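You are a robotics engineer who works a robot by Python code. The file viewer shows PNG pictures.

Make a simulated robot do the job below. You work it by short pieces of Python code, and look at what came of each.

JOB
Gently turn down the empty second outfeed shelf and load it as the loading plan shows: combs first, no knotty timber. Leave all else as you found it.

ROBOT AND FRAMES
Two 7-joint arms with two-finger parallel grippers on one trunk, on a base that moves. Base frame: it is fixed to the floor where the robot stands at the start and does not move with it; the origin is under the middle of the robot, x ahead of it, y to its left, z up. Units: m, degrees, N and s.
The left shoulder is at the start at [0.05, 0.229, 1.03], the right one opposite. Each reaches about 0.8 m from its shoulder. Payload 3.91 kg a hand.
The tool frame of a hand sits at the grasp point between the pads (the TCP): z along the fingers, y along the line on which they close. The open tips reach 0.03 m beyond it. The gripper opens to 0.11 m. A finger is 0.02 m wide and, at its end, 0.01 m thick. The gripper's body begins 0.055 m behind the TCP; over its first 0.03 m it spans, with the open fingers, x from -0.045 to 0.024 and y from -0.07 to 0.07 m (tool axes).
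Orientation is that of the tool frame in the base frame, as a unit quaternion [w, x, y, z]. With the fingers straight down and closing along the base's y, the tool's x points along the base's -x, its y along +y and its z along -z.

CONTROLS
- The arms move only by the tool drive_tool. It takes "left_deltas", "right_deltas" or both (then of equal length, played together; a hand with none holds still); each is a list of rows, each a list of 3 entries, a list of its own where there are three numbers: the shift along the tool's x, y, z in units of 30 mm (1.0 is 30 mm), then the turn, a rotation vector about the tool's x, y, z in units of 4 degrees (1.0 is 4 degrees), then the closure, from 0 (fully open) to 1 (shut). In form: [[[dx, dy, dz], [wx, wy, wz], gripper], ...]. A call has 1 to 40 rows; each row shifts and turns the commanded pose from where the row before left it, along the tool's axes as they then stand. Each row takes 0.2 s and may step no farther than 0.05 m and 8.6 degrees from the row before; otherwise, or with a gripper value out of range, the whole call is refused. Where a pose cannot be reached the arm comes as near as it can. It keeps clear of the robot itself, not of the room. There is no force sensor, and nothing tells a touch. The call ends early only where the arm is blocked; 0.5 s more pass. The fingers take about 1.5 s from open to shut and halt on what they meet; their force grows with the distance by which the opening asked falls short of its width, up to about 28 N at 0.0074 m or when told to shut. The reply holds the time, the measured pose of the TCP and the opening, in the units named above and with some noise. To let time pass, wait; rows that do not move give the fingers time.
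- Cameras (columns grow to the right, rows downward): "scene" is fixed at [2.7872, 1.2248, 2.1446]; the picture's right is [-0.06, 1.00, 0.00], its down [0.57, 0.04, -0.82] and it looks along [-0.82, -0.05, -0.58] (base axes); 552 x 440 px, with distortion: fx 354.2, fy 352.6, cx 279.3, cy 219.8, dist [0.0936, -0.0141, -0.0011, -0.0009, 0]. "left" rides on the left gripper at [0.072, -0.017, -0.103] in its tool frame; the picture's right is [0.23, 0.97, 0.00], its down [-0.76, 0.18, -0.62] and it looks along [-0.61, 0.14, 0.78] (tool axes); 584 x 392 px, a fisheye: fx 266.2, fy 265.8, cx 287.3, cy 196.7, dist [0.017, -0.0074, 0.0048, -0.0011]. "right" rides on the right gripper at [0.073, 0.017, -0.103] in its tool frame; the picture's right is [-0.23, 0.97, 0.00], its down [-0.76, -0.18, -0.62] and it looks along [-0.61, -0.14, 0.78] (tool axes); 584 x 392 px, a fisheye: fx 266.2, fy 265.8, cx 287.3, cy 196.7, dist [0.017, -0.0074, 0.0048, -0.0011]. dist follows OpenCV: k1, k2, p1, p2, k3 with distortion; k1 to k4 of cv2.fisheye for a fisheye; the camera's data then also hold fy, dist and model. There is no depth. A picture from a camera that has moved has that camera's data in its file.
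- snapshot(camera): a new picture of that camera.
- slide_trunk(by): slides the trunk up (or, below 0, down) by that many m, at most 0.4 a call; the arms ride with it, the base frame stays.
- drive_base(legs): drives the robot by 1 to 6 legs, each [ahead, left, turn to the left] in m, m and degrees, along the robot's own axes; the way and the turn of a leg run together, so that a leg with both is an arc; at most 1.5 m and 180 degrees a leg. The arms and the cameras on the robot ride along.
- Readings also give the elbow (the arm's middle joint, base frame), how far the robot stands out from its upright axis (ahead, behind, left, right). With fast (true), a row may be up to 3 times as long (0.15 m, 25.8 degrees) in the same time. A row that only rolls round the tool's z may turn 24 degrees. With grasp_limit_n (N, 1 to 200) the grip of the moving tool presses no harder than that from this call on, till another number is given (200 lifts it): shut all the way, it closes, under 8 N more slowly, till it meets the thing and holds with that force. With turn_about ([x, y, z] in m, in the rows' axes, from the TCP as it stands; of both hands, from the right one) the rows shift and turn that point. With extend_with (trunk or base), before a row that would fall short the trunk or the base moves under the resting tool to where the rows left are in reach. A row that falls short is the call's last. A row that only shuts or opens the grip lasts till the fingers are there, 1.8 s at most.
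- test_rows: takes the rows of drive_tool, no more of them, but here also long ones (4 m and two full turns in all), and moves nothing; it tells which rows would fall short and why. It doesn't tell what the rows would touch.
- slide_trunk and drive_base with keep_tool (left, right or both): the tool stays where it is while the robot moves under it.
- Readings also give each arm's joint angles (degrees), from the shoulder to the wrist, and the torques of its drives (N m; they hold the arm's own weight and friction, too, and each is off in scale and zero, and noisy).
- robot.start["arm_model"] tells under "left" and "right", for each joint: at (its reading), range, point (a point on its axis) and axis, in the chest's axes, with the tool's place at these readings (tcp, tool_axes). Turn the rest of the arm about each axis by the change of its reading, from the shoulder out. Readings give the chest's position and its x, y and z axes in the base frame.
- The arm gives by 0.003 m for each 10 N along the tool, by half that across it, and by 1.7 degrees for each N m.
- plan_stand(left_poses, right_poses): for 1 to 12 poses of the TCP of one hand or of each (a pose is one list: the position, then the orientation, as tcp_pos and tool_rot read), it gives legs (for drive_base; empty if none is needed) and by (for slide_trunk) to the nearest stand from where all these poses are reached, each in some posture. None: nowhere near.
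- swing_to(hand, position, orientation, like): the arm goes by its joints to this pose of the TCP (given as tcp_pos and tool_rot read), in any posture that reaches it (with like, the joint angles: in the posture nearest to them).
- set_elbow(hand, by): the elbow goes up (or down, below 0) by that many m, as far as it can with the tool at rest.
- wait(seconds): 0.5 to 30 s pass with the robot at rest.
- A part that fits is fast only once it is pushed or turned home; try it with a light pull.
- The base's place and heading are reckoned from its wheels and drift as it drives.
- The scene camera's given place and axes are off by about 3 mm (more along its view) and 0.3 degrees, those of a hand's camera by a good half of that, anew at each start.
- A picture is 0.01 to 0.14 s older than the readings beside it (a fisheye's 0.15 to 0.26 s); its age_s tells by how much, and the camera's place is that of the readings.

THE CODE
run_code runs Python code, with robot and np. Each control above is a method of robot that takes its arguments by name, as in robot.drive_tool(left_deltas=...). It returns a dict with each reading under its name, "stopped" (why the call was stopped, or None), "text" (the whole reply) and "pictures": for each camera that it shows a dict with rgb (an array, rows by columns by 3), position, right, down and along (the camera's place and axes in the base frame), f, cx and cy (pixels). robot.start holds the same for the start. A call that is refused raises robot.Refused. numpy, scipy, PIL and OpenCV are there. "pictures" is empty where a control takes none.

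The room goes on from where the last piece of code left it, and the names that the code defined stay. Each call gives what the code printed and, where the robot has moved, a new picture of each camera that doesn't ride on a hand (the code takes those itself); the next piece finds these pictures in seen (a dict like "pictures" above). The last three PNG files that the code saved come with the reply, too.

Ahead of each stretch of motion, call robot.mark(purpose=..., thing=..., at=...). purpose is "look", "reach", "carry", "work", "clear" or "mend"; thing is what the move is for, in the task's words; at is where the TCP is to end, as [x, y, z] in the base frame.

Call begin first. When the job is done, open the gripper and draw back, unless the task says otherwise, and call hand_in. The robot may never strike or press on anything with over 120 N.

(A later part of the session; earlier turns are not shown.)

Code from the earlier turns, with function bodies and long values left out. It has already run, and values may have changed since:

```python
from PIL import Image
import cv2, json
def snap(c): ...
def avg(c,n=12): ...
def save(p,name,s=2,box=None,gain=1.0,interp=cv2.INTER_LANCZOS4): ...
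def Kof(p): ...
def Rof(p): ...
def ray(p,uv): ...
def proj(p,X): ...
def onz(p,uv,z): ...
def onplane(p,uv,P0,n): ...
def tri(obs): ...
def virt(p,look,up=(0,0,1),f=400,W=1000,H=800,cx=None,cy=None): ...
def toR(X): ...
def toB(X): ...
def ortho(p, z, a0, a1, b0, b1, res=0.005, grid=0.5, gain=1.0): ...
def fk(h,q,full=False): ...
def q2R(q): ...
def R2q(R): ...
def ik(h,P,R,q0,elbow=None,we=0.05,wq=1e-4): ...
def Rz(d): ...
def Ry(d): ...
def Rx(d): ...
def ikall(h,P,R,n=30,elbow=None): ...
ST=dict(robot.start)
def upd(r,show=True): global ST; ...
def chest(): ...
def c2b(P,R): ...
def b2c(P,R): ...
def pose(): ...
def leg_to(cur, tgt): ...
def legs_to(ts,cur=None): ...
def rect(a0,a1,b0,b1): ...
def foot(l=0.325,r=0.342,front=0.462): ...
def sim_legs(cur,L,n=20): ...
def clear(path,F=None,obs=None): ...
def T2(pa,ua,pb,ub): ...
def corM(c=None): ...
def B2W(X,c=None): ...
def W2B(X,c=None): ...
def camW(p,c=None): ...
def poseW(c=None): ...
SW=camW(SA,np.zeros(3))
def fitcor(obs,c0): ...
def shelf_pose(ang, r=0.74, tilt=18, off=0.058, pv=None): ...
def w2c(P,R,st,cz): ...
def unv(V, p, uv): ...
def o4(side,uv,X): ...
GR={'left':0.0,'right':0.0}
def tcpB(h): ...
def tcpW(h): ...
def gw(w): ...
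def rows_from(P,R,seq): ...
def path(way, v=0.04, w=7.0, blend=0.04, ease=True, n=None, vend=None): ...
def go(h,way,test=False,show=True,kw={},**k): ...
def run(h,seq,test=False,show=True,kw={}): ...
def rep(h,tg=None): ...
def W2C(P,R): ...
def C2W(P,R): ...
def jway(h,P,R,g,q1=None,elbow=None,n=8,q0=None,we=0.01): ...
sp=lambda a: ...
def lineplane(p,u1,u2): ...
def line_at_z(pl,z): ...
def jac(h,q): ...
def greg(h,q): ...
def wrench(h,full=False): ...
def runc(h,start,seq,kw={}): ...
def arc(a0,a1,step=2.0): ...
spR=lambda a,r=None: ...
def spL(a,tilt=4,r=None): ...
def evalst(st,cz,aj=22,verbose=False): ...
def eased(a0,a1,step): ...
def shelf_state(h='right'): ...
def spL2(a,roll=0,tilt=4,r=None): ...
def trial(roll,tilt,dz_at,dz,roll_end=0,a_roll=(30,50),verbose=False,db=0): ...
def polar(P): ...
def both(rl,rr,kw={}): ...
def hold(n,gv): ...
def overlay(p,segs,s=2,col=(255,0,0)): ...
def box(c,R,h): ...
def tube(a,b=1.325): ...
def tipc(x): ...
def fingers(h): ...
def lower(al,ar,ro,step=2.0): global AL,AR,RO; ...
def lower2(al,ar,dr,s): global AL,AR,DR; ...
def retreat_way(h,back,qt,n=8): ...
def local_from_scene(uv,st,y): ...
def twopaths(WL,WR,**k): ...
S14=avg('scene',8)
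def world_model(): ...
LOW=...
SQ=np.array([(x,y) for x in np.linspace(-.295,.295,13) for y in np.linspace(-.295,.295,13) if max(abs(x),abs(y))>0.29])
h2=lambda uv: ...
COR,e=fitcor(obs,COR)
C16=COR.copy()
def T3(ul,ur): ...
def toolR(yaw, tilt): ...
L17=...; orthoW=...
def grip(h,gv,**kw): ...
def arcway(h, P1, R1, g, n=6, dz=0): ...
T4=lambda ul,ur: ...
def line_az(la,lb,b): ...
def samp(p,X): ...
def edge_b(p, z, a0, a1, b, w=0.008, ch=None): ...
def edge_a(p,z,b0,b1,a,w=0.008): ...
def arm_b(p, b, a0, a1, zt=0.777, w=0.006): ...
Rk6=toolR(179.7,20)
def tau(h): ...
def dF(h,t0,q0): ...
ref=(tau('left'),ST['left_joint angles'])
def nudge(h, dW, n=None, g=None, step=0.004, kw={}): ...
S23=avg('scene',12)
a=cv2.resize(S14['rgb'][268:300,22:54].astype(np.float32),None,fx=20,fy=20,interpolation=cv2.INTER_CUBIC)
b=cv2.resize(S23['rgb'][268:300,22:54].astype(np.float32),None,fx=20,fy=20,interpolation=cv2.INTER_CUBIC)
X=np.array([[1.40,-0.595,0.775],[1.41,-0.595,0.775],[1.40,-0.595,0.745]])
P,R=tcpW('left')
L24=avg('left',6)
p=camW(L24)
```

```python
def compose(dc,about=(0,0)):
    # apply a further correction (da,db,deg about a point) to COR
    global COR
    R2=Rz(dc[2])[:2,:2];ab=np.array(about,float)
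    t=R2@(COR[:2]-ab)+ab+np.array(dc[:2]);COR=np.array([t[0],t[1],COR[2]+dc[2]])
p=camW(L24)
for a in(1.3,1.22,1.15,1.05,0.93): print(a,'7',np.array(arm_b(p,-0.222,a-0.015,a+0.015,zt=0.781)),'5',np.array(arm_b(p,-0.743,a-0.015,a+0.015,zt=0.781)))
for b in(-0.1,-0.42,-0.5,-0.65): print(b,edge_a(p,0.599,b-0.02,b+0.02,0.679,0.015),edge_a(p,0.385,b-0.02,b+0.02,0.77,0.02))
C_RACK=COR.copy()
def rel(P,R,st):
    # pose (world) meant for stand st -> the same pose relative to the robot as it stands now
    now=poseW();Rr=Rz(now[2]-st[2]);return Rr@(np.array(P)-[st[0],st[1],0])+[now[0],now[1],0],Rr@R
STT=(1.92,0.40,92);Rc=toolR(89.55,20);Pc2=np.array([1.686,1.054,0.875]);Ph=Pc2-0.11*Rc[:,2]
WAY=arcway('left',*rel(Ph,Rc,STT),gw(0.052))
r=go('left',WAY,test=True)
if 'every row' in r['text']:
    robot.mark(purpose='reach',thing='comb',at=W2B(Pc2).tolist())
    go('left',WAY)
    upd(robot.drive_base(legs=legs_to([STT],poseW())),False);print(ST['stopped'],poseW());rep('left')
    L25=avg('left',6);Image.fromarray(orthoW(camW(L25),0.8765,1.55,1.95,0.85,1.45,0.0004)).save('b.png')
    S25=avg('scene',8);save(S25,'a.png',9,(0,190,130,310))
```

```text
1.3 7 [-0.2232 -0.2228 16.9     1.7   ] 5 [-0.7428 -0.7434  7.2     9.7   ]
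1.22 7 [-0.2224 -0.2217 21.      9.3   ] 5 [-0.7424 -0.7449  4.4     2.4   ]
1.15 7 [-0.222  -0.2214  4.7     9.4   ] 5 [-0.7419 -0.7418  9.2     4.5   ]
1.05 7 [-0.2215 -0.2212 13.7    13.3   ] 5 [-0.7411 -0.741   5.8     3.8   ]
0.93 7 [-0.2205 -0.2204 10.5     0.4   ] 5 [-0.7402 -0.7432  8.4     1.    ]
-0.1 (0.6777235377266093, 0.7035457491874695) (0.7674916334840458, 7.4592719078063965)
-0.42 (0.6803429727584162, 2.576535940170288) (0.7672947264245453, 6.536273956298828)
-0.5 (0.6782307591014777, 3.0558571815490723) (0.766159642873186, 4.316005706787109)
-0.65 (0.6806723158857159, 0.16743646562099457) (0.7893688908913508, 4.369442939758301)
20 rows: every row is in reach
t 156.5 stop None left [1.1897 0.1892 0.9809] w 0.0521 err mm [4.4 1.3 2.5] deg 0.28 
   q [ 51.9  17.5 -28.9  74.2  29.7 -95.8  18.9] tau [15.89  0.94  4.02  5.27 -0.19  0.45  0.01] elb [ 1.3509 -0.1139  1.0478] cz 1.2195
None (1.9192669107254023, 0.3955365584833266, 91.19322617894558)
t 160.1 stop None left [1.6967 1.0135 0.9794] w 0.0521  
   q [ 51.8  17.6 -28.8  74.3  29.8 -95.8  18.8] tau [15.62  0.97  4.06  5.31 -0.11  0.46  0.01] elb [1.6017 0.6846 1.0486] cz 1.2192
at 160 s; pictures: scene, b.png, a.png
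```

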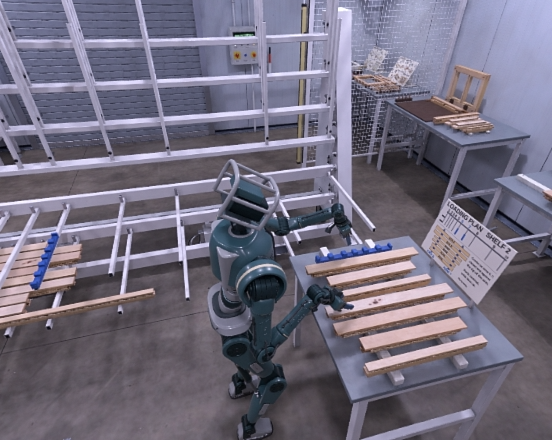

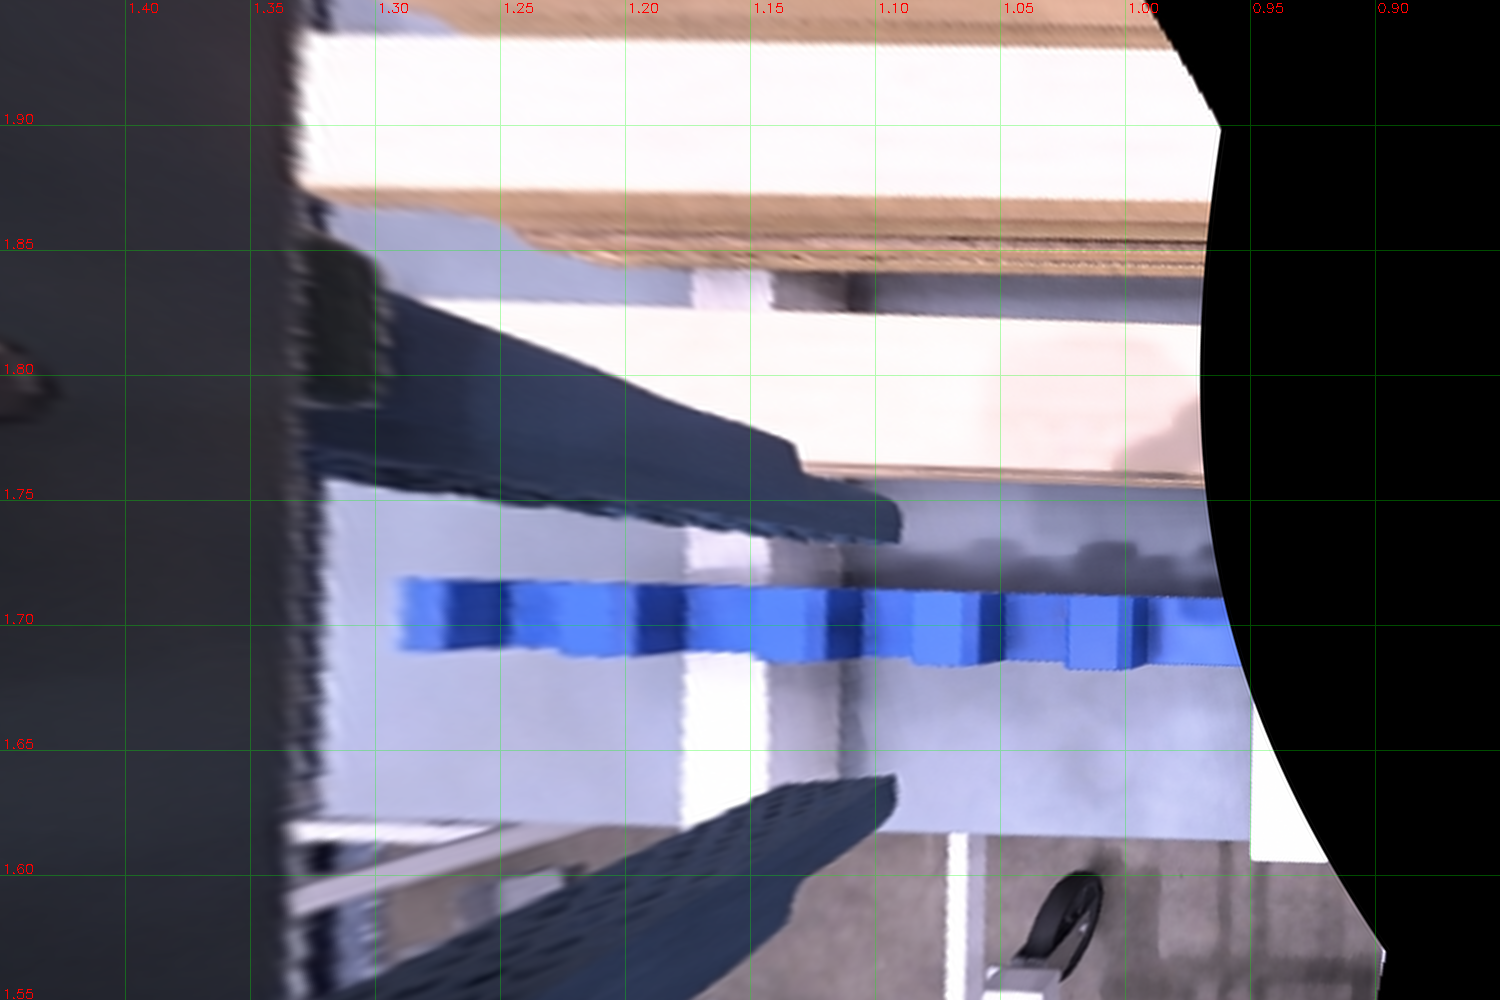

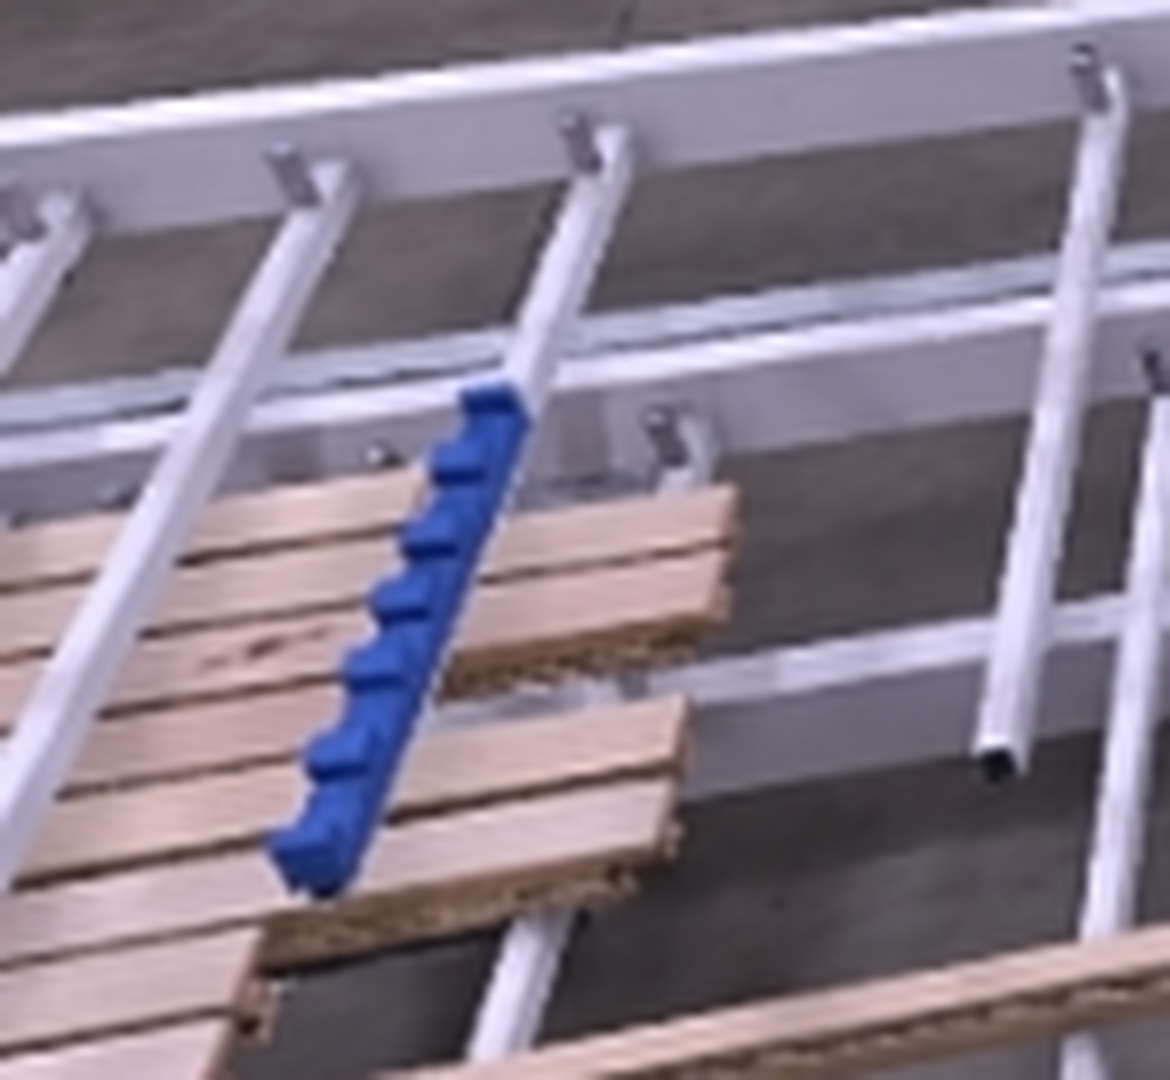

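```python
compose((-0.0125,-0.009,1.1),about=(1.6985,1.063));print(poseW())
p=camW(L25)
for b in(1.005,1.065,1.127,1.21,1.28): print(b,edge_a(p,0.8765,b-0.004,b+0.004,1.671,0.005),edge_a(p,0.8765,b-0.004,b+0.004,1.701,0.005))
for b in(1.015,1.076,1.137): print(edge_b(p,0.8765,1.678,1.694,b,0.004))
```

```text
(1.9195398170322286, 0.39089772395725186, 92.29322617894559)
1.005 (1.6704935516689128, 12.691096305847168) (1.7005477881205429, 17.884403228759766)
1.065 (1.6708636760737334, 6.241456508636475) (1.7010748661210446, 19.811965942382812)
1.127 (1.6712612134521774, 5.9438252449035645) (1.7012380404920866, 7.218626976013184)
1.21 (1.6718933465485646, 8.105679512023926) (1.702144884735638, 6.6327619552612305)
1.28 (1.6729191796187242, 4.855799198150635) (1.7029628252812454, 4.6002044677734375)
(1.0133042141073347, 7.952727794647217)
(1.075961907941856, 2.472815990447998)
(1.1384286910541865, 0.5920711159706116)
at 160 s; pictures: none, as the robot has not moved
```

```python
Pc2=np.array([1.686,1.053,0.875])
robot.mark(purpose='reach',thing='comb',at=W2B(Pc2).tolist())
go('left',[(Pc2-0.05*Rc[:,2],Rc,gw(0.05)),(Pc2,Rc,gw(0.05))],v=0.03,blend=0.02)
grip('left',1.0);GP=tcpW('left')
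assert abs(ST['left_grip_width']-0.03)<0.003
robot.mark(purpose='carry',thing='comb',at=W2B([1.191,-0.222,0.803]).tolist())
go('left',[(Pc2+[0,-0.005,0.05],Rc,1.0),(Pc2+[0,-0.05,0.11],Rc,1.0)],v=0.03)
STR=(1.80,-0.08,135)
upd(robot.drive_base(legs=legs_to([STR],poseW())),False);print(ST['stopped'],poseW())
WAY=arcway('left',[1.205,-0.13,0.90],Rk6,1.0)
r=go('left',WAY,test=True)
if 'every row' in r['text'] and ST['stopped'] is None:
    go('left',WAY)
    L26=avg('left',6);save(L26,'a.png',2)
    Image.fromarray(orthoW(camW(L26),0.781,0.6,1.4,-0.75,0.3,0.0007,0.1)).save('b.png');print(camW(L26)['position'])
```

```text
t 162.3 stop None left [1.685  1.0525 0.8762] w 0.0505 err mm [-1.  -0.5  1.2] deg 0.25 
   q [ 54.6  10.1 -31.1  44.9  26.8 -73.6  11.4] tau [17.01  0.25  3.05  5.92 -0.07  0.39 -0.03] elb [1.6359 0.6893 1.0572] cz 1.2181
t 163.1 stop None left [1.685  1.0526 0.8762] w 0.0296  
   q [ 54.6  10.1 -31.1  45.   26.8 -73.6  11.4] tau [17.31  0.26  2.78  5.56 -0.15  0.41 -0.01] elb [1.6359 0.6893 1.0572] cz 1.2181
t 165.6 stop None left [1.6865 1.0017 0.9859] w 0.0296 err mm [ 0.5 -1.3  0.9] deg 0.34 
   q [ 51.4  17.3 -27.8  75.6  29.1 -96.9  18.8] tau [17.7   0.17  3.99  5.77 -0.27  0.49  0.04] elb [1.5976 0.6718 1.0471] cz 1.2181
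None (1.790939637675802, -0.07554493475815213, 134.45387957847615)
12 rows: every row is in reach
t 172.6 stop None left [ 1.2042 -0.1297  0.9007] w 0.0296 err mm [-0.8  0.3  0.7] deg 0.18 
   q [ -7.1  40.   13.6 115.8  28.1 -98.   48.4] tau [ 6.42  7.47  4.86  4.91 -0.45  0.43  0.03] elb [ 1.454  -0.3477  0.9843] cz 1.2189
[ 1.3088 -0.1148  0.9721]
at 173 s; pictures: scene, a.png, b.png
```

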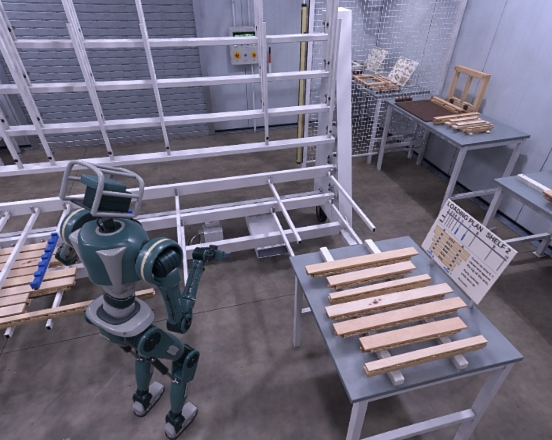

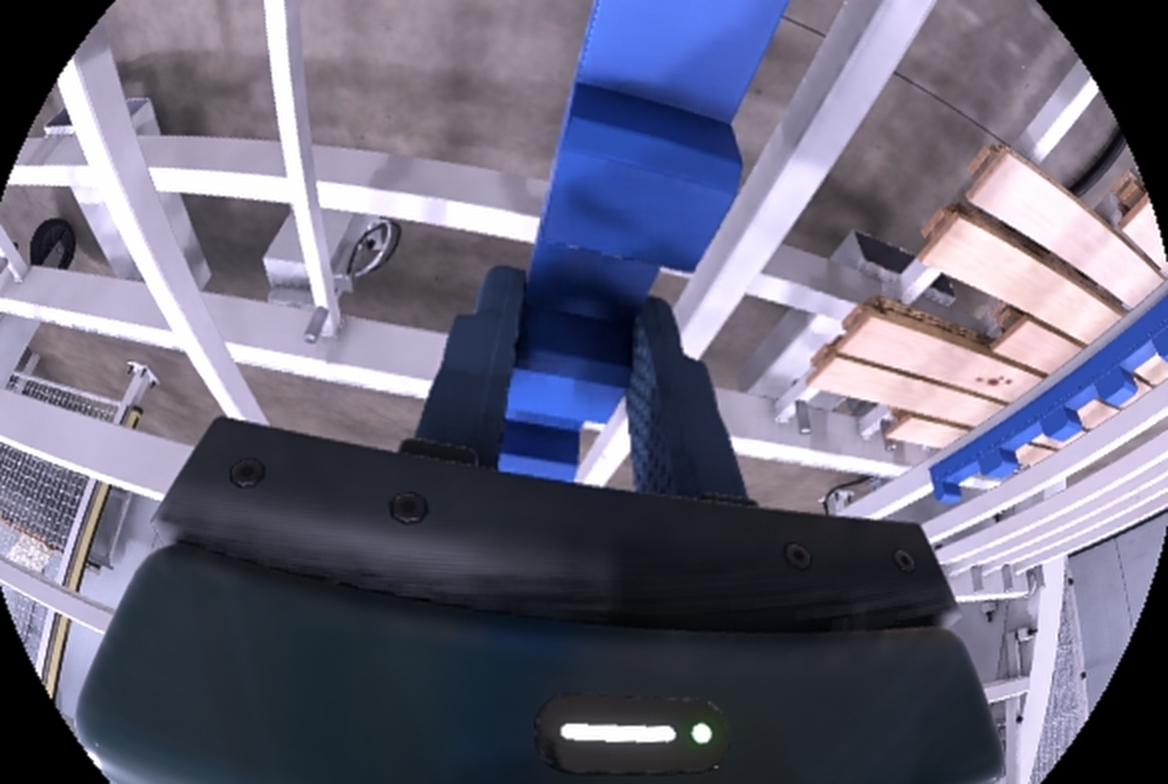

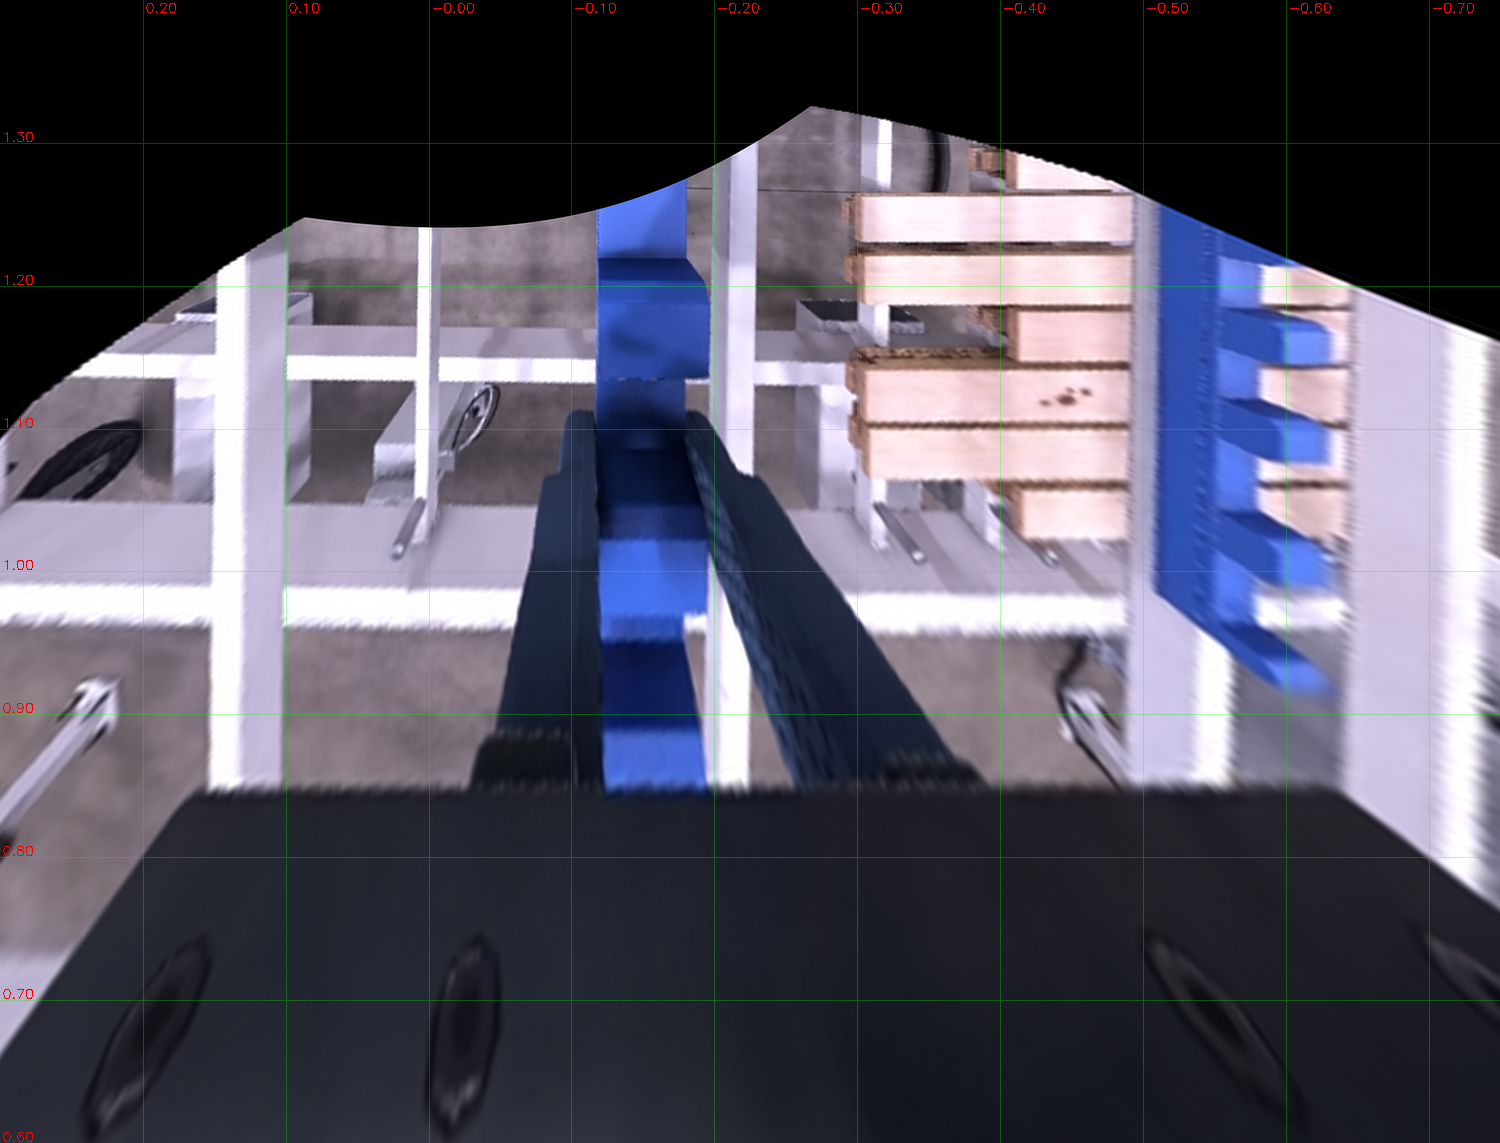

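```python
import warnings;warnings.filterwarnings('ignore')
p=camW(L26)
for a in(1.28,1.22,1.16,1.1,0.92,0.87): print(a,'7',np.array(arm_b(p,-0.218,a-0.012,a+0.012,zt=0.781)),'8',np.array(arm_b(p,0.14,a-0.012,a+0.012,zt=0.781)),'6',np.array(arm_b(p,-0.56,a-0.012,a+0.012,zt=0.781,w=0.01)))
for b in(0.35,0.2,0.0,-0.1,-0.3,-0.5,-0.7,-0.9): print(b,np.round(edge_a(p,0.599,b-0.02,b+0.02,0.679,0.015),4),np.round(edge_a(p,0.599,b-0.02,b+0.02,0.63,0.015),4),np.round(edge_a(p,0.385,b-0.02,b+0.02,0.77,0.02),4))
Image.fromarray(orthoW(p,0.804,0.9,1.3,-0.7,-0.4,0.0004,0.05)).save('b.png')
```

```text
1.28 7 [-0.2208 -0.2211 23.4     6.5   ] 8 [nan nan  0.  0.] 6 [    nan -0.5503  0.      0.2   ]
1.22 7 [-0.2199 -0.2202 25.1     4.8   ] 8 [0.1387 0.1453 4.7    2.2   ] 6 [-0.5675 -0.5591  1.3     3.4   ]
1.16 7 [-0.219 -0.219 19.4   17.3  ] 8 [ 0.1404  0.1422 10.7     6.1   ] 6 [-0.5573 -0.5573  0.4     3.1   ]
1.1 7 [-0.218  -0.2182 20.6    10.1   ] 8 [0.1415 0.1418 4.6    2.2   ] 6 [-0.5507 -0.5571  0.4     4.    ]
0.92 7 [-0.2156 -0.2171 16.5     5.7   ] 8 [ 0.1441  0.145  12.1     6.1   ] 6 [-0.5532 -0.5541  6.7     3.1   ]
0.87 7 [-0.2146 -0.2147 13.1     8.7   ] 8 [ 0.1447  0.1452 11.2     6.5   ] 6 [-0.5522 -0.5556  5.1     4.1   ]
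0.35 [0.6764 0.2222] [0.6157 0.1515] [0.7717 9.1733]
0.2 [0.6841 3.3009] [0.6312 4.7715] [0.7703 5.5105]
0.0 [0.6821 2.7531] [0.6296 3.8322] [0.7672 7.4532]
-0.1 [0.6931 0.1283] [0.6382 0.1121] [0.7659 7.6703]
-0.3 [0.6745 0.9196] [0.6285 1.2665] [0.7744 2.0553]
-0.5 [0.6766 3.1435] [0.6252 3.0333] [0.7623 8.1045]
-0.7 [0.6748 2.8308] [0.6225 3.4424] [0.7896 1.316 ]
-0.9 [0.6729 1.5181] [0.6444 0.281 ] [0.7894 3.0523]
at 173 s; pictures: b.png
```

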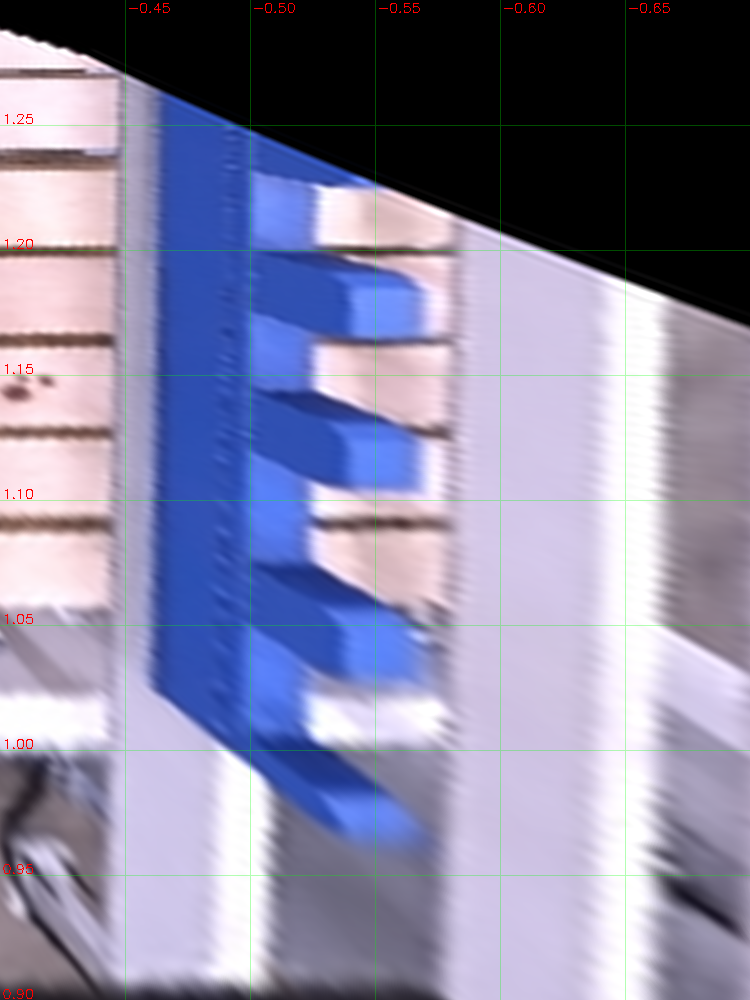

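```python
Rk7=toolR(179.25,20);P7=np.array([1.199,-0.2207,0.803])
go('left',[(P7+[0,0.01,0.07],Rk7,1.0),(P7+[0,0,0.024],Rk7,1.0)],v=0.025,blend=0.025)
ref=(tau('left'),ST['left_joint angles'])
go('left',[(P7+[0,0,0.0],Rk7,1.0)],v=0.007);dF('left',*ref)
```

```text
t 174.6 stop None left [ 1.2008 -0.2229  0.8255] w 0.0296 err mm [ 1.8 -2.2 -1.5] deg 0.39 
   q [-23.9  36.7  25.2 108.1  29.7 -79.8  37.6] tau [ 3.39  7.75  5.17  5.26 -0.43  0.48  0.04] elb [ 1.5123 -0.394   0.9887] cz 1.2184
t 176.0 stop None left [ 1.1992 -0.222   0.8038] w 0.0296 err mm [ 0.2 -1.3  0.8] deg 0.12 
   q [-23.1  35.7  23.2 104.7  28.5 -76.4  36.6] tau [ 4.08  6.91  4.2   6.43  0.49  1.15 -0.03] elb [ 1.5137 -0.3887  0.9811] cz 1.2192
   F [-1.5 -1.8  0.5] M [-0.74 -0.24  0.35]
at 176 s; pictures: scene
```

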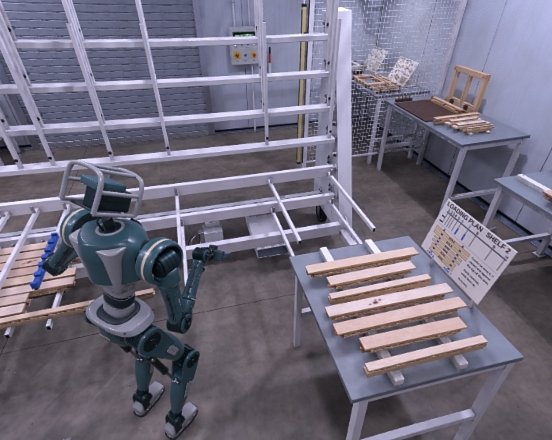

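```python
nudge('left',[-0.011,-0.0005,-0.0012],step=0.003);dF('left',*ref)
```

```text
t 177.1 stop None left [ 1.1919 -0.2214  0.8027] w 0.0296  
   q [-21.6  36.4  22.7 102.6  29.2 -76.1  35.9] tau [ 6.25 10.09  6.97  6.07 -0.63  2.23 -0.08] elb [ 1.5082 -0.3831  0.9825] cz 1.2192
   F [ 7.   0.9 -0.2] M [-0.95 -0.25  0.48]
at 177 s; pictures: scene
```

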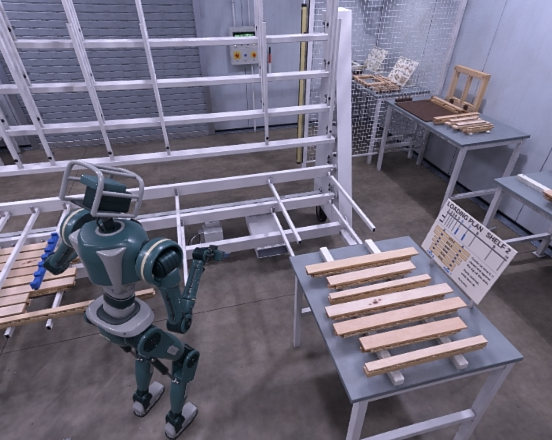

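```python
robot.mark(purpose='clear',thing='comb',at=W2B([1.22,-0.2,0.95]).tolist())
grip('left',gw(0.052))
P,R=tcpW('left')
go('left',[(P+[0.008,0,0.06],Rk7,gw(0.052)),(np.array([1.21,-0.19,0.95]),toolR(175,20),gw(0.06))],v=0.035)
L27=avg('left',6);p=camW(L27);print(p['position'])
Image.fromarray(orthoW(p,0.804,0.85,1.4,-0.7,-0.1,0.0005,0.05)).save('b.png')
Image.fromarray(orthoW(SW,0.887,1.5,2.45,0.7,1.45,0.0007,0.05)).save('a.png')
```

```text
t 177.8 stop None left [ 1.1887 -0.2191  0.8034] w 0.052  
   q [-21.1  36.5  22.6 102.2  29.  -75.7  35.9] tau [ 3.04  8.35  4.75  4.92 -0.27  0.38 -0.01] elb [ 1.505  -0.3811  0.9848] cz 1.2189
t 179.6 stop None left [ 1.2112 -0.1919  0.9509] w 0.0602 err mm [ 1.2 -1.9  0.9] deg 0.17 
   q [ -18.7   44.9   31.7  122.2   40.4 -100.2   40.1] tau [ 3.65  8.62  4.66  3.68 -0.22  0.3  -0.01] elb [ 1.4656 -0.3982  1.0114] cz 1.2189
[ 1.3148 -0.1835  1.0213]
at 180 s; pictures: scene, b.png, a.png
```

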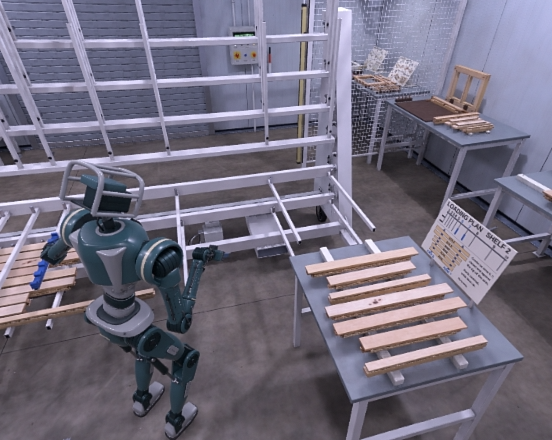

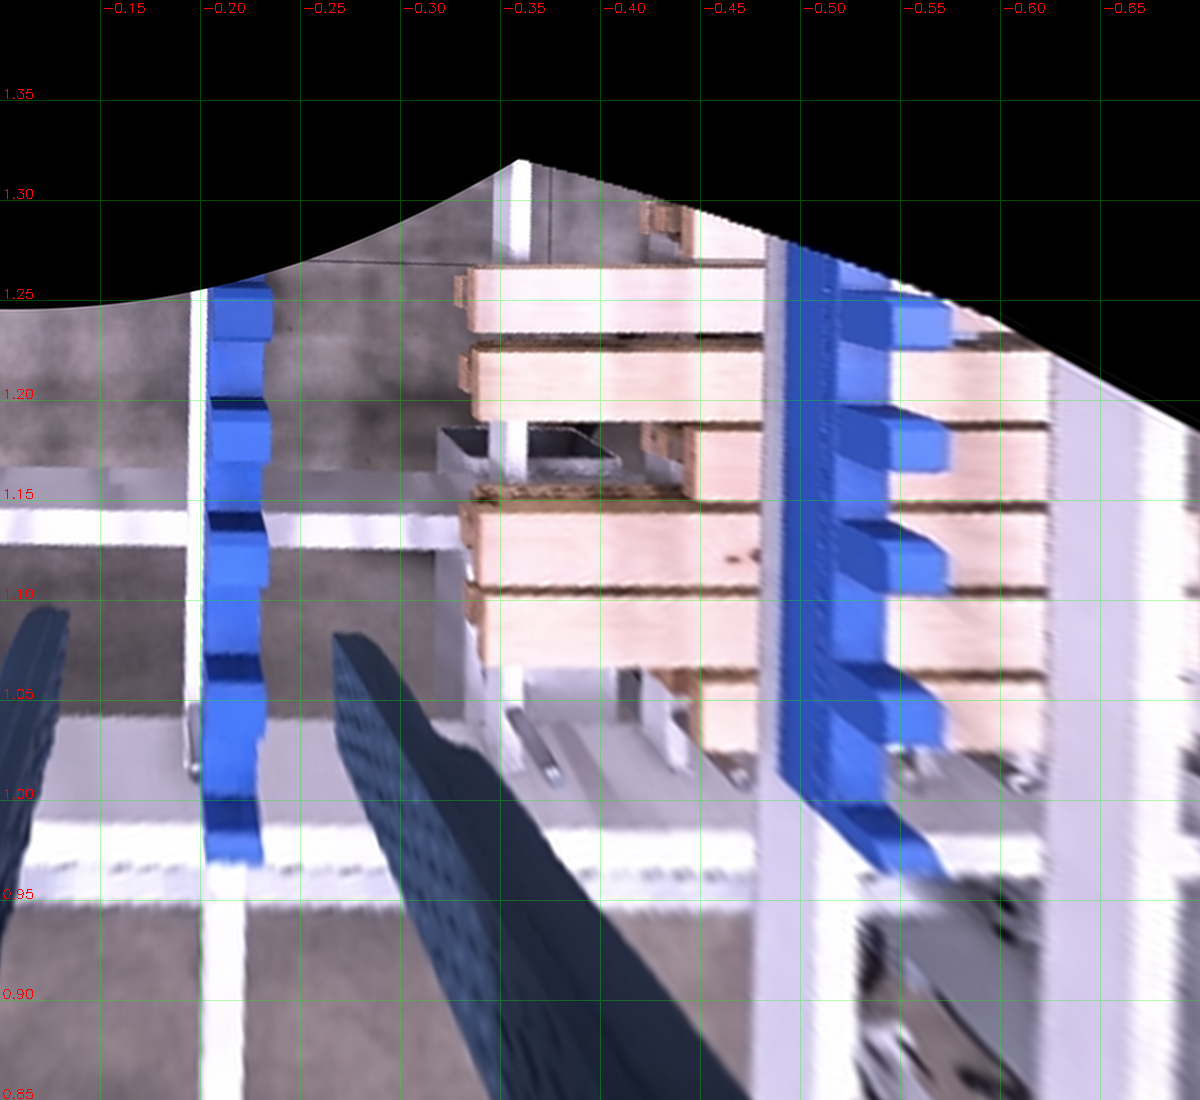

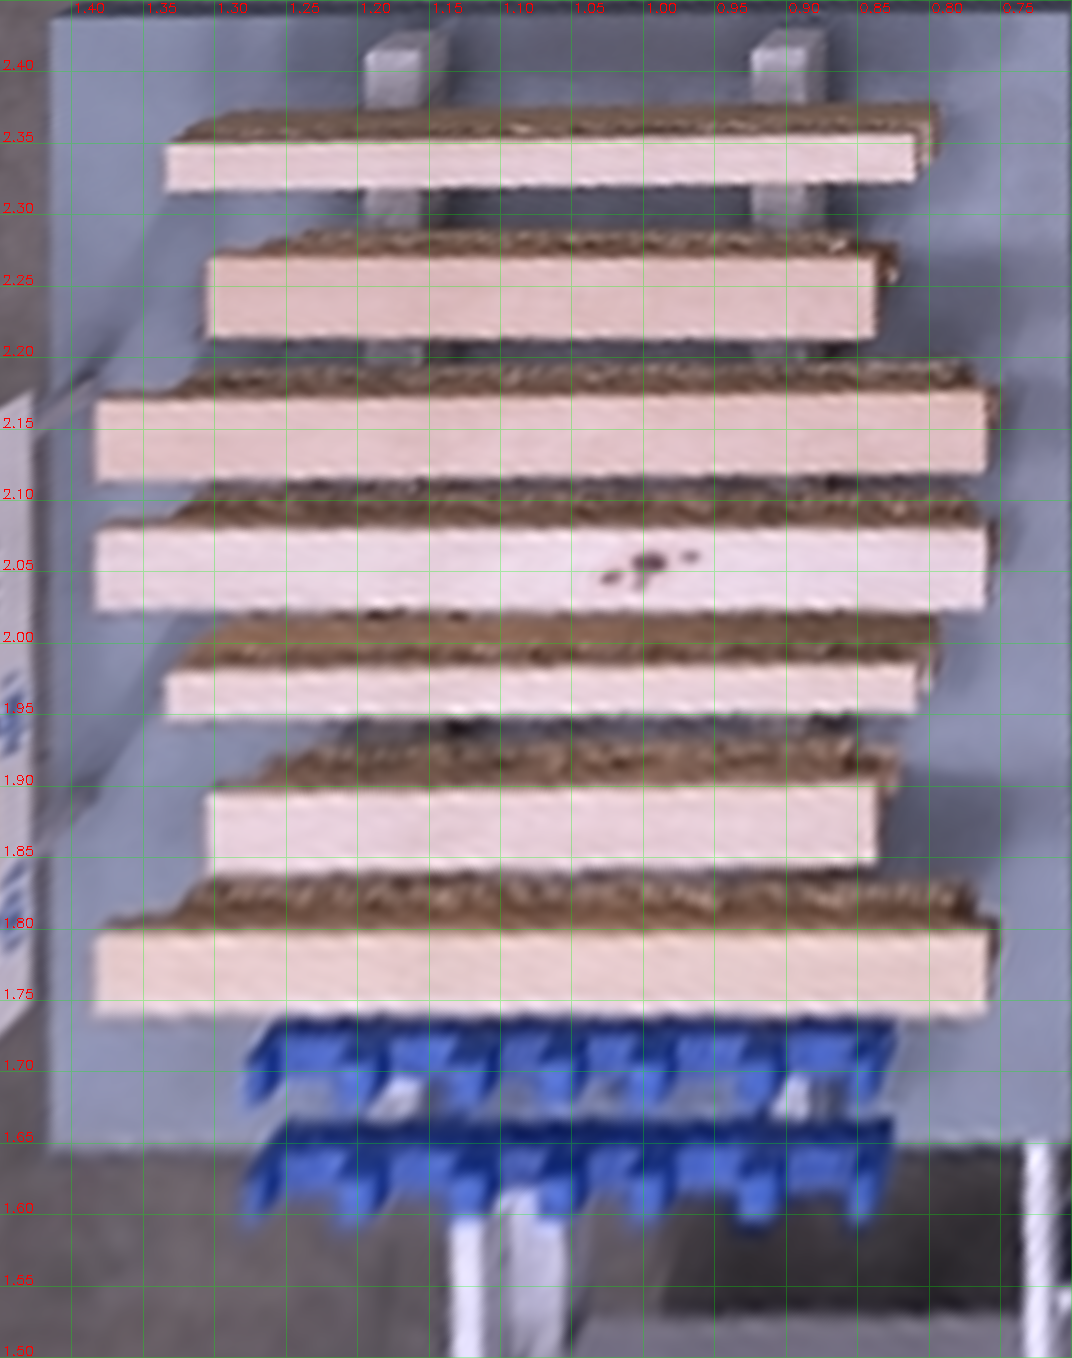

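```python
ZT=0.887;ZG=ZT+0.010;BC=1.066
PARTS={'stile1':dict(a=1.7785,w=0.056,slot=0.999,st=(1.99,0.40,92),sr=(1.74,-0.12,125)),
 'stile2':dict(a=2.146,w=0.056,slot=1.0765,st=(2.33,0.38,92),sr=(1.78,-0.09,125)),
 'bar1':dict(a=1.968,w=0.033,slot=1.1455,st=(2.17,0.38,92),sr=(1.83,-0.05,125)),
 'bar2':dict(a=2.338,w=0.033,slot=1.207,st=(2.52,0.38,92),sr=(1.87,-0.03,125)),
 'rail1':dict(a=1.873,w=0.056,slot=1.2755,st=(2.05,0.39,92),sr=(1.91,-0.02,125)),
 'rail2':dict(a=2.243,w=0.056,slot=1.3515,st=(2.43,0.38,92),sr=(1.95,-0.02,125))}
NAME={'stile1':'stile','stile2':'stile','bar1':'bar','bar2':'bar','rail1':'rail','rail2':'rail'}
Rt=toolR(89.5,20)
def to_table(k,pre=[]):
    d=PARTS[k];Pg=np.array([d['a'],BC,ZG]);Ph=Pg-0.095*Rt[:,2]
    WAY=arcway('left',*rel(Ph,Rt,d['st']),gw(d['w']+0.026))
    r=go('left',WAY,test=True)
    if 'every row' not in r['text']: return
    robot.mark(purpose='reach',thing=NAME[k],at=W2B(Pg).tolist())
    go('left',WAY)
    L=legs_to([d['st']],poseW());print(np.round(L,3),clear(sim_legs(poseW(),L),SQ,{q:LOW[q] for q in('l3','l4')}))
    upd(robot.drive_base(legs=L),False);print(ST['stopped'],poseW());rep('left')
    return look_table(k)
def look_table(k):
    d=PARTS[k];im=avg('left',6);Image.fromarray(orthoW(camW(im),ZT,d['a']-0.2,d['a']+0.2,0.9,1.45,0.0004,gain=0.9)).save('b.png');print(camW(im)['position']);return im
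LT=to_table('stile1')
```

```text
14 rows: every row is in reach
t 182.9 stop None left [1.2059 0.2484 0.984 ] w 0.0804 err mm [-1.5  0.3 -2.3] deg 0.33 
   q [ 57.1  14.9 -33.3  66.3  31.2 -92.7  20.2] tau [16.52  0.58  4.11  5.23 -0.13  0.39  0.  ] elb [ 1.3577 -0.0603  1.0701] cz 1.2185
[[  0.367  -0.379 -42.467]] {'l3': 0.066, 'l4': 0.078}
None (1.9883927323263788, 0.39757949434365436, 90.60305533281284)
t 187.0 stop None left [1.7937 1.0384 0.9836] w 0.0804  
   q [ 57.1  14.9 -33.3  66.3  31.2 -92.7  20.3] tau [16.54  0.33  3.94  4.88 -0.18  0.41  0.  ] elb [1.69   0.7067 1.069 ] cz 1.2201
[1.8054 0.9357 1.0567]
at 187 s; pictures: scene, b.png
```

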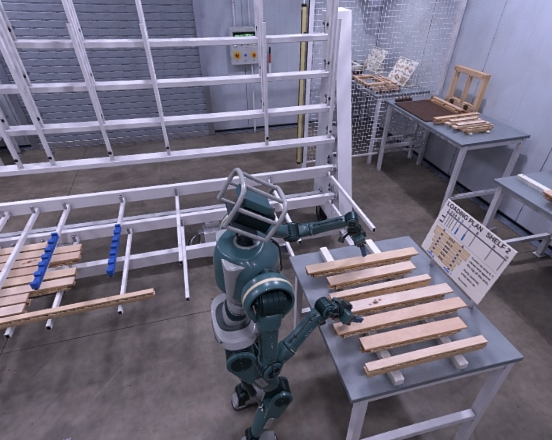

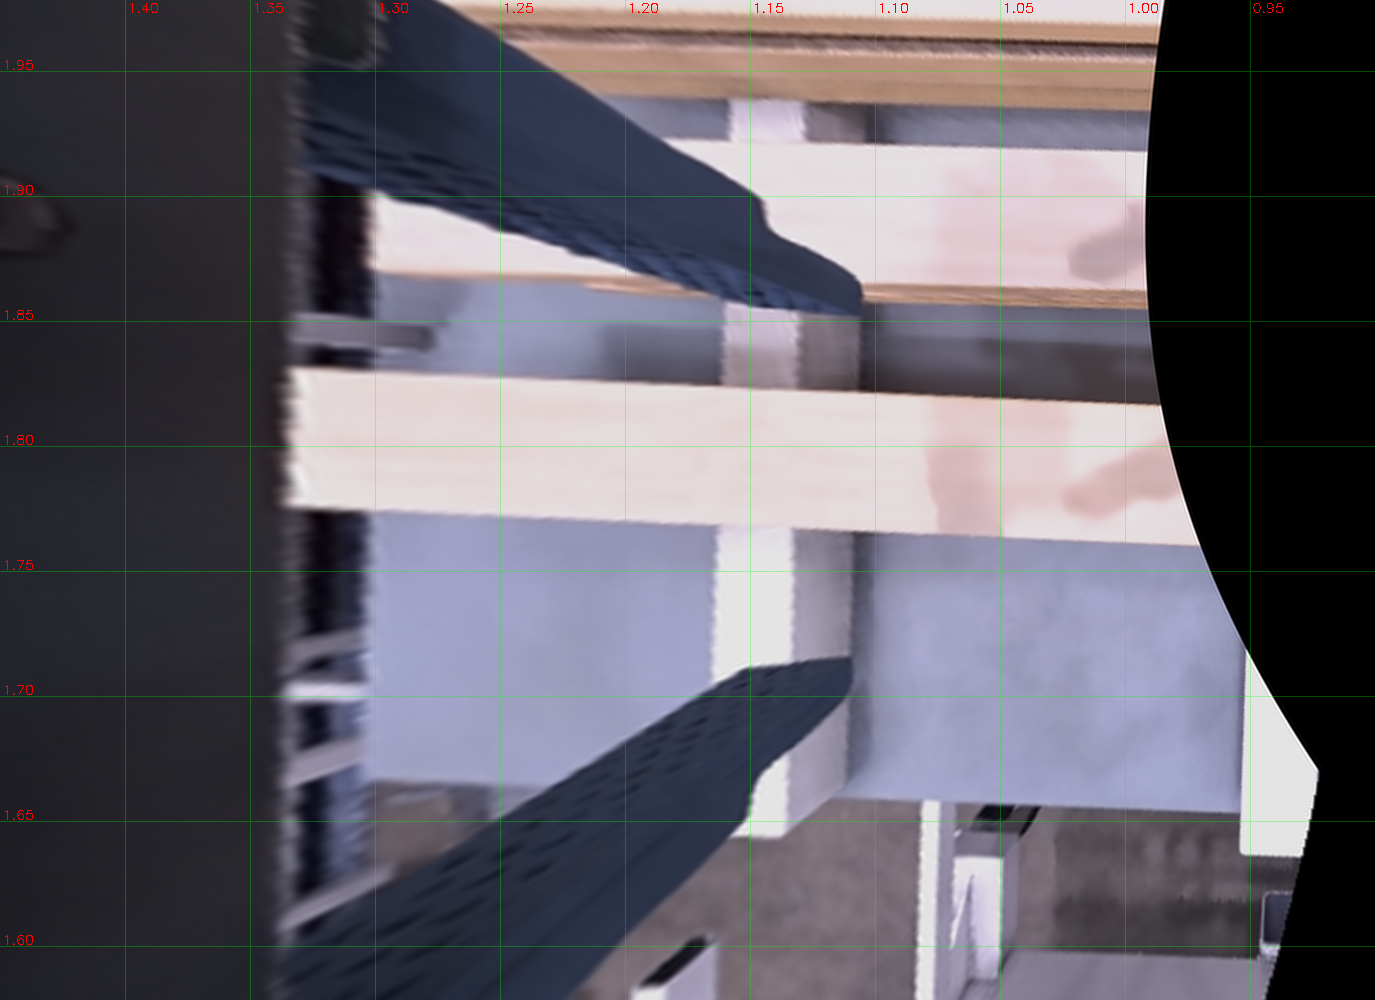

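```python
def measure_part(im,a0,w,slope=0.02,bs=(1.0,1.04,1.09,1.14,1.19,1.24,1.28),win=0.006):
    p=camW(im);out=[]
    for b in bs:
        c=a0+slope*(b-1.07);e1=edge_a(p,ZT,b-0.008,b+0.008,c-w/2,win);e2=edge_a(p,ZT,b-0.008,b+0.008,c+w/2,win);out.append((b,e1[0],e2[0],e1[1],e2[1]))
    out=np.array(out);ok=np.abs(out[:,2]-out[:,1]-np.median(out[:,2]-out[:,1]))<0.0012
    c=np.polyfit(out[ok,0]-1.07,(out[ok,1]+out[ok,2])/2,1)
    print('width',np.round(out[:,2]-out[:,1],4),'res',np.round((out[:,1]+out[:,2])/2-np.polyval(c,out[:,0]-1.07),4),'a %.4f yaw %.2f'%(c[1],90-np.degrees(c[0])))
    return c[1],90-np.degrees(c[0])
def sticker(im,alist,b0=1.225,w=0.015):
    p=camW(im);return [np.round(edge_b(p,0.838,a-0.004,a+0.004,b0,w),4) for a in alist]
ac,yw=measure_part(LT,1.792,0.056,0.043)
print(sticker(LT,[1.72,1.745,1.85,1.96]));print('ref17',[np.round(edge_b(camW(L17,C16),0.838,a-0.004,a+0.004,1.225,0.015),4) for a in(1.585,1.64,1.72,1.745)])
```

```text
width [0.0555 0.0555 0.0555 0.0542 0.0557 0.0556 0.0552] res [-0.      0.      0.0001  0.0002 -0.     -0.0001  0.    ] a 1.7924 yaw 87.59
[array([1.2303, 7.8336]), array([1.229, 8.379]), array([1.2255, 6.1386]), array([1.2222, 8.3564])]
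ref17 [array([1.2243, 5.5131]), array([1.2232, 5.9243]), array([1.2233, 6.9587]), array([1.2233, 9.2082])]
at 187 s; pictures: none, as the robot has not moved
```

```python
def avg(c,n=12):
    ps=[snap(c) for i in range(n)]
    p=dict(ps[-1]); p['rgb']=np.mean([q['rgb'].astype(float) for q in ps],0)
    for k in('position','right','down','along'): p[k]=np.mean([q[k] for q in ps],0)
    p['sd']=(np.std([q['position'] for q in ps],0),np.degrees(np.std([q['along'] for q in ps],0)))
    return p
print(avg('left',8)['sd'])
compose((-0.0139,-0.0047,1.5),about=(1.7924,1.0757));ac,yw=measure_part(LT,1.7785,0.0555,0.016);print(sticker(LT,[1.72,1.745,1.835,1.945]))
def pick(k,ac,yw,bc=BC):
    d=PARTS[k];R=toolR(yw,20);Pg=np.array([ac-0.001,bc,ZG])
    robot.mark(purpose='reach',thing=NAME[k],at=W2B(Pg).tolist())
    go('left',[(Pg-0.05*R[:,2],R,gw(d['w']+0.022)),(Pg,R,gw(d['w']+0.02))],v=0.03,blend=0.02)
    grip('left',1.0);d['G']=tcpW('left');d['off_b']=d['G'][0][1]-(bc+0.005);d['hz']=d['G'][0][2]-ZT
    if abs(ST['left_grip_width']-d['w'])>0.004: print('UNEXPECTED WIDTH');return
    d['im0']=avg('left',2)
    robot.mark(purpose='carry',thing=NAME[k],at=W2B([d['slot'],-0.384,0.845]).tolist())
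    go('left',[(Pg+[0,-0.003,0.045],R,1.0),(Pg+[0,-0.03,0.085],R,1.0)],v=0.025)
    d['im1']=avg('left',3);save(d['im1'],'a.png',2,gain=0.9)
    S=avg('scene',4);save(S,'b.png',6,(270,170,530,390))
pick('stile1',ac,yw)
```

```text
(array([0., 0., 0.]), array([0., 0., 0.]))
width [0.0554 0.0553 0.0556 0.0549 0.0554 0.0554 0.0551] res [-0.      0.      0.0001 -0.0002  0.0001 -0.0001  0.0001] a 1.7787 yaw 89.07
[array([1.223 , 7.8713]), array([1.2392, 0.2871]), array([1.2222, 7.3739]), array([1.2217, 8.3778])]
t 189.2 stop None left [1.7774 1.0655 0.8982] w 0.0763 err mm [-0.3 -0.5  1.2] deg 0.43 
   q [ 57.8   9.4 -34.7  44.6  29.2 -75.5  13.4] tau [17.52  0.11  2.8   5.44 -0.12  0.41  0.02] elb [1.7132 0.7078 1.0709] cz 1.2201
t 190.8 stop None left [1.7744 1.0652 0.8977] w 0.0558  
   q [ 57.4   9.6 -34.6  45.3  29.2 -75.4  13.5] tau [17.8  -0.03  2.97  4.79 -0.22  0.31 -0.02] elb [1.7114 0.7063 1.0645] cz 1.2201
t 192.4 stop None left [1.7788 1.0364 0.9825] w 0.0558 err mm [1.1 0.4 0.5] deg 0.25 
   q [ 56.6  14.5 -32.6  66.3  30.1 -92.4  19.6] tau [20.66  0.21  5.08  6.75 -0.36  0.88  0.01] elb [1.6828 0.7004 1.0663] cz 1.2195
at 192 s; pictures: scene, a.png, b.png
```

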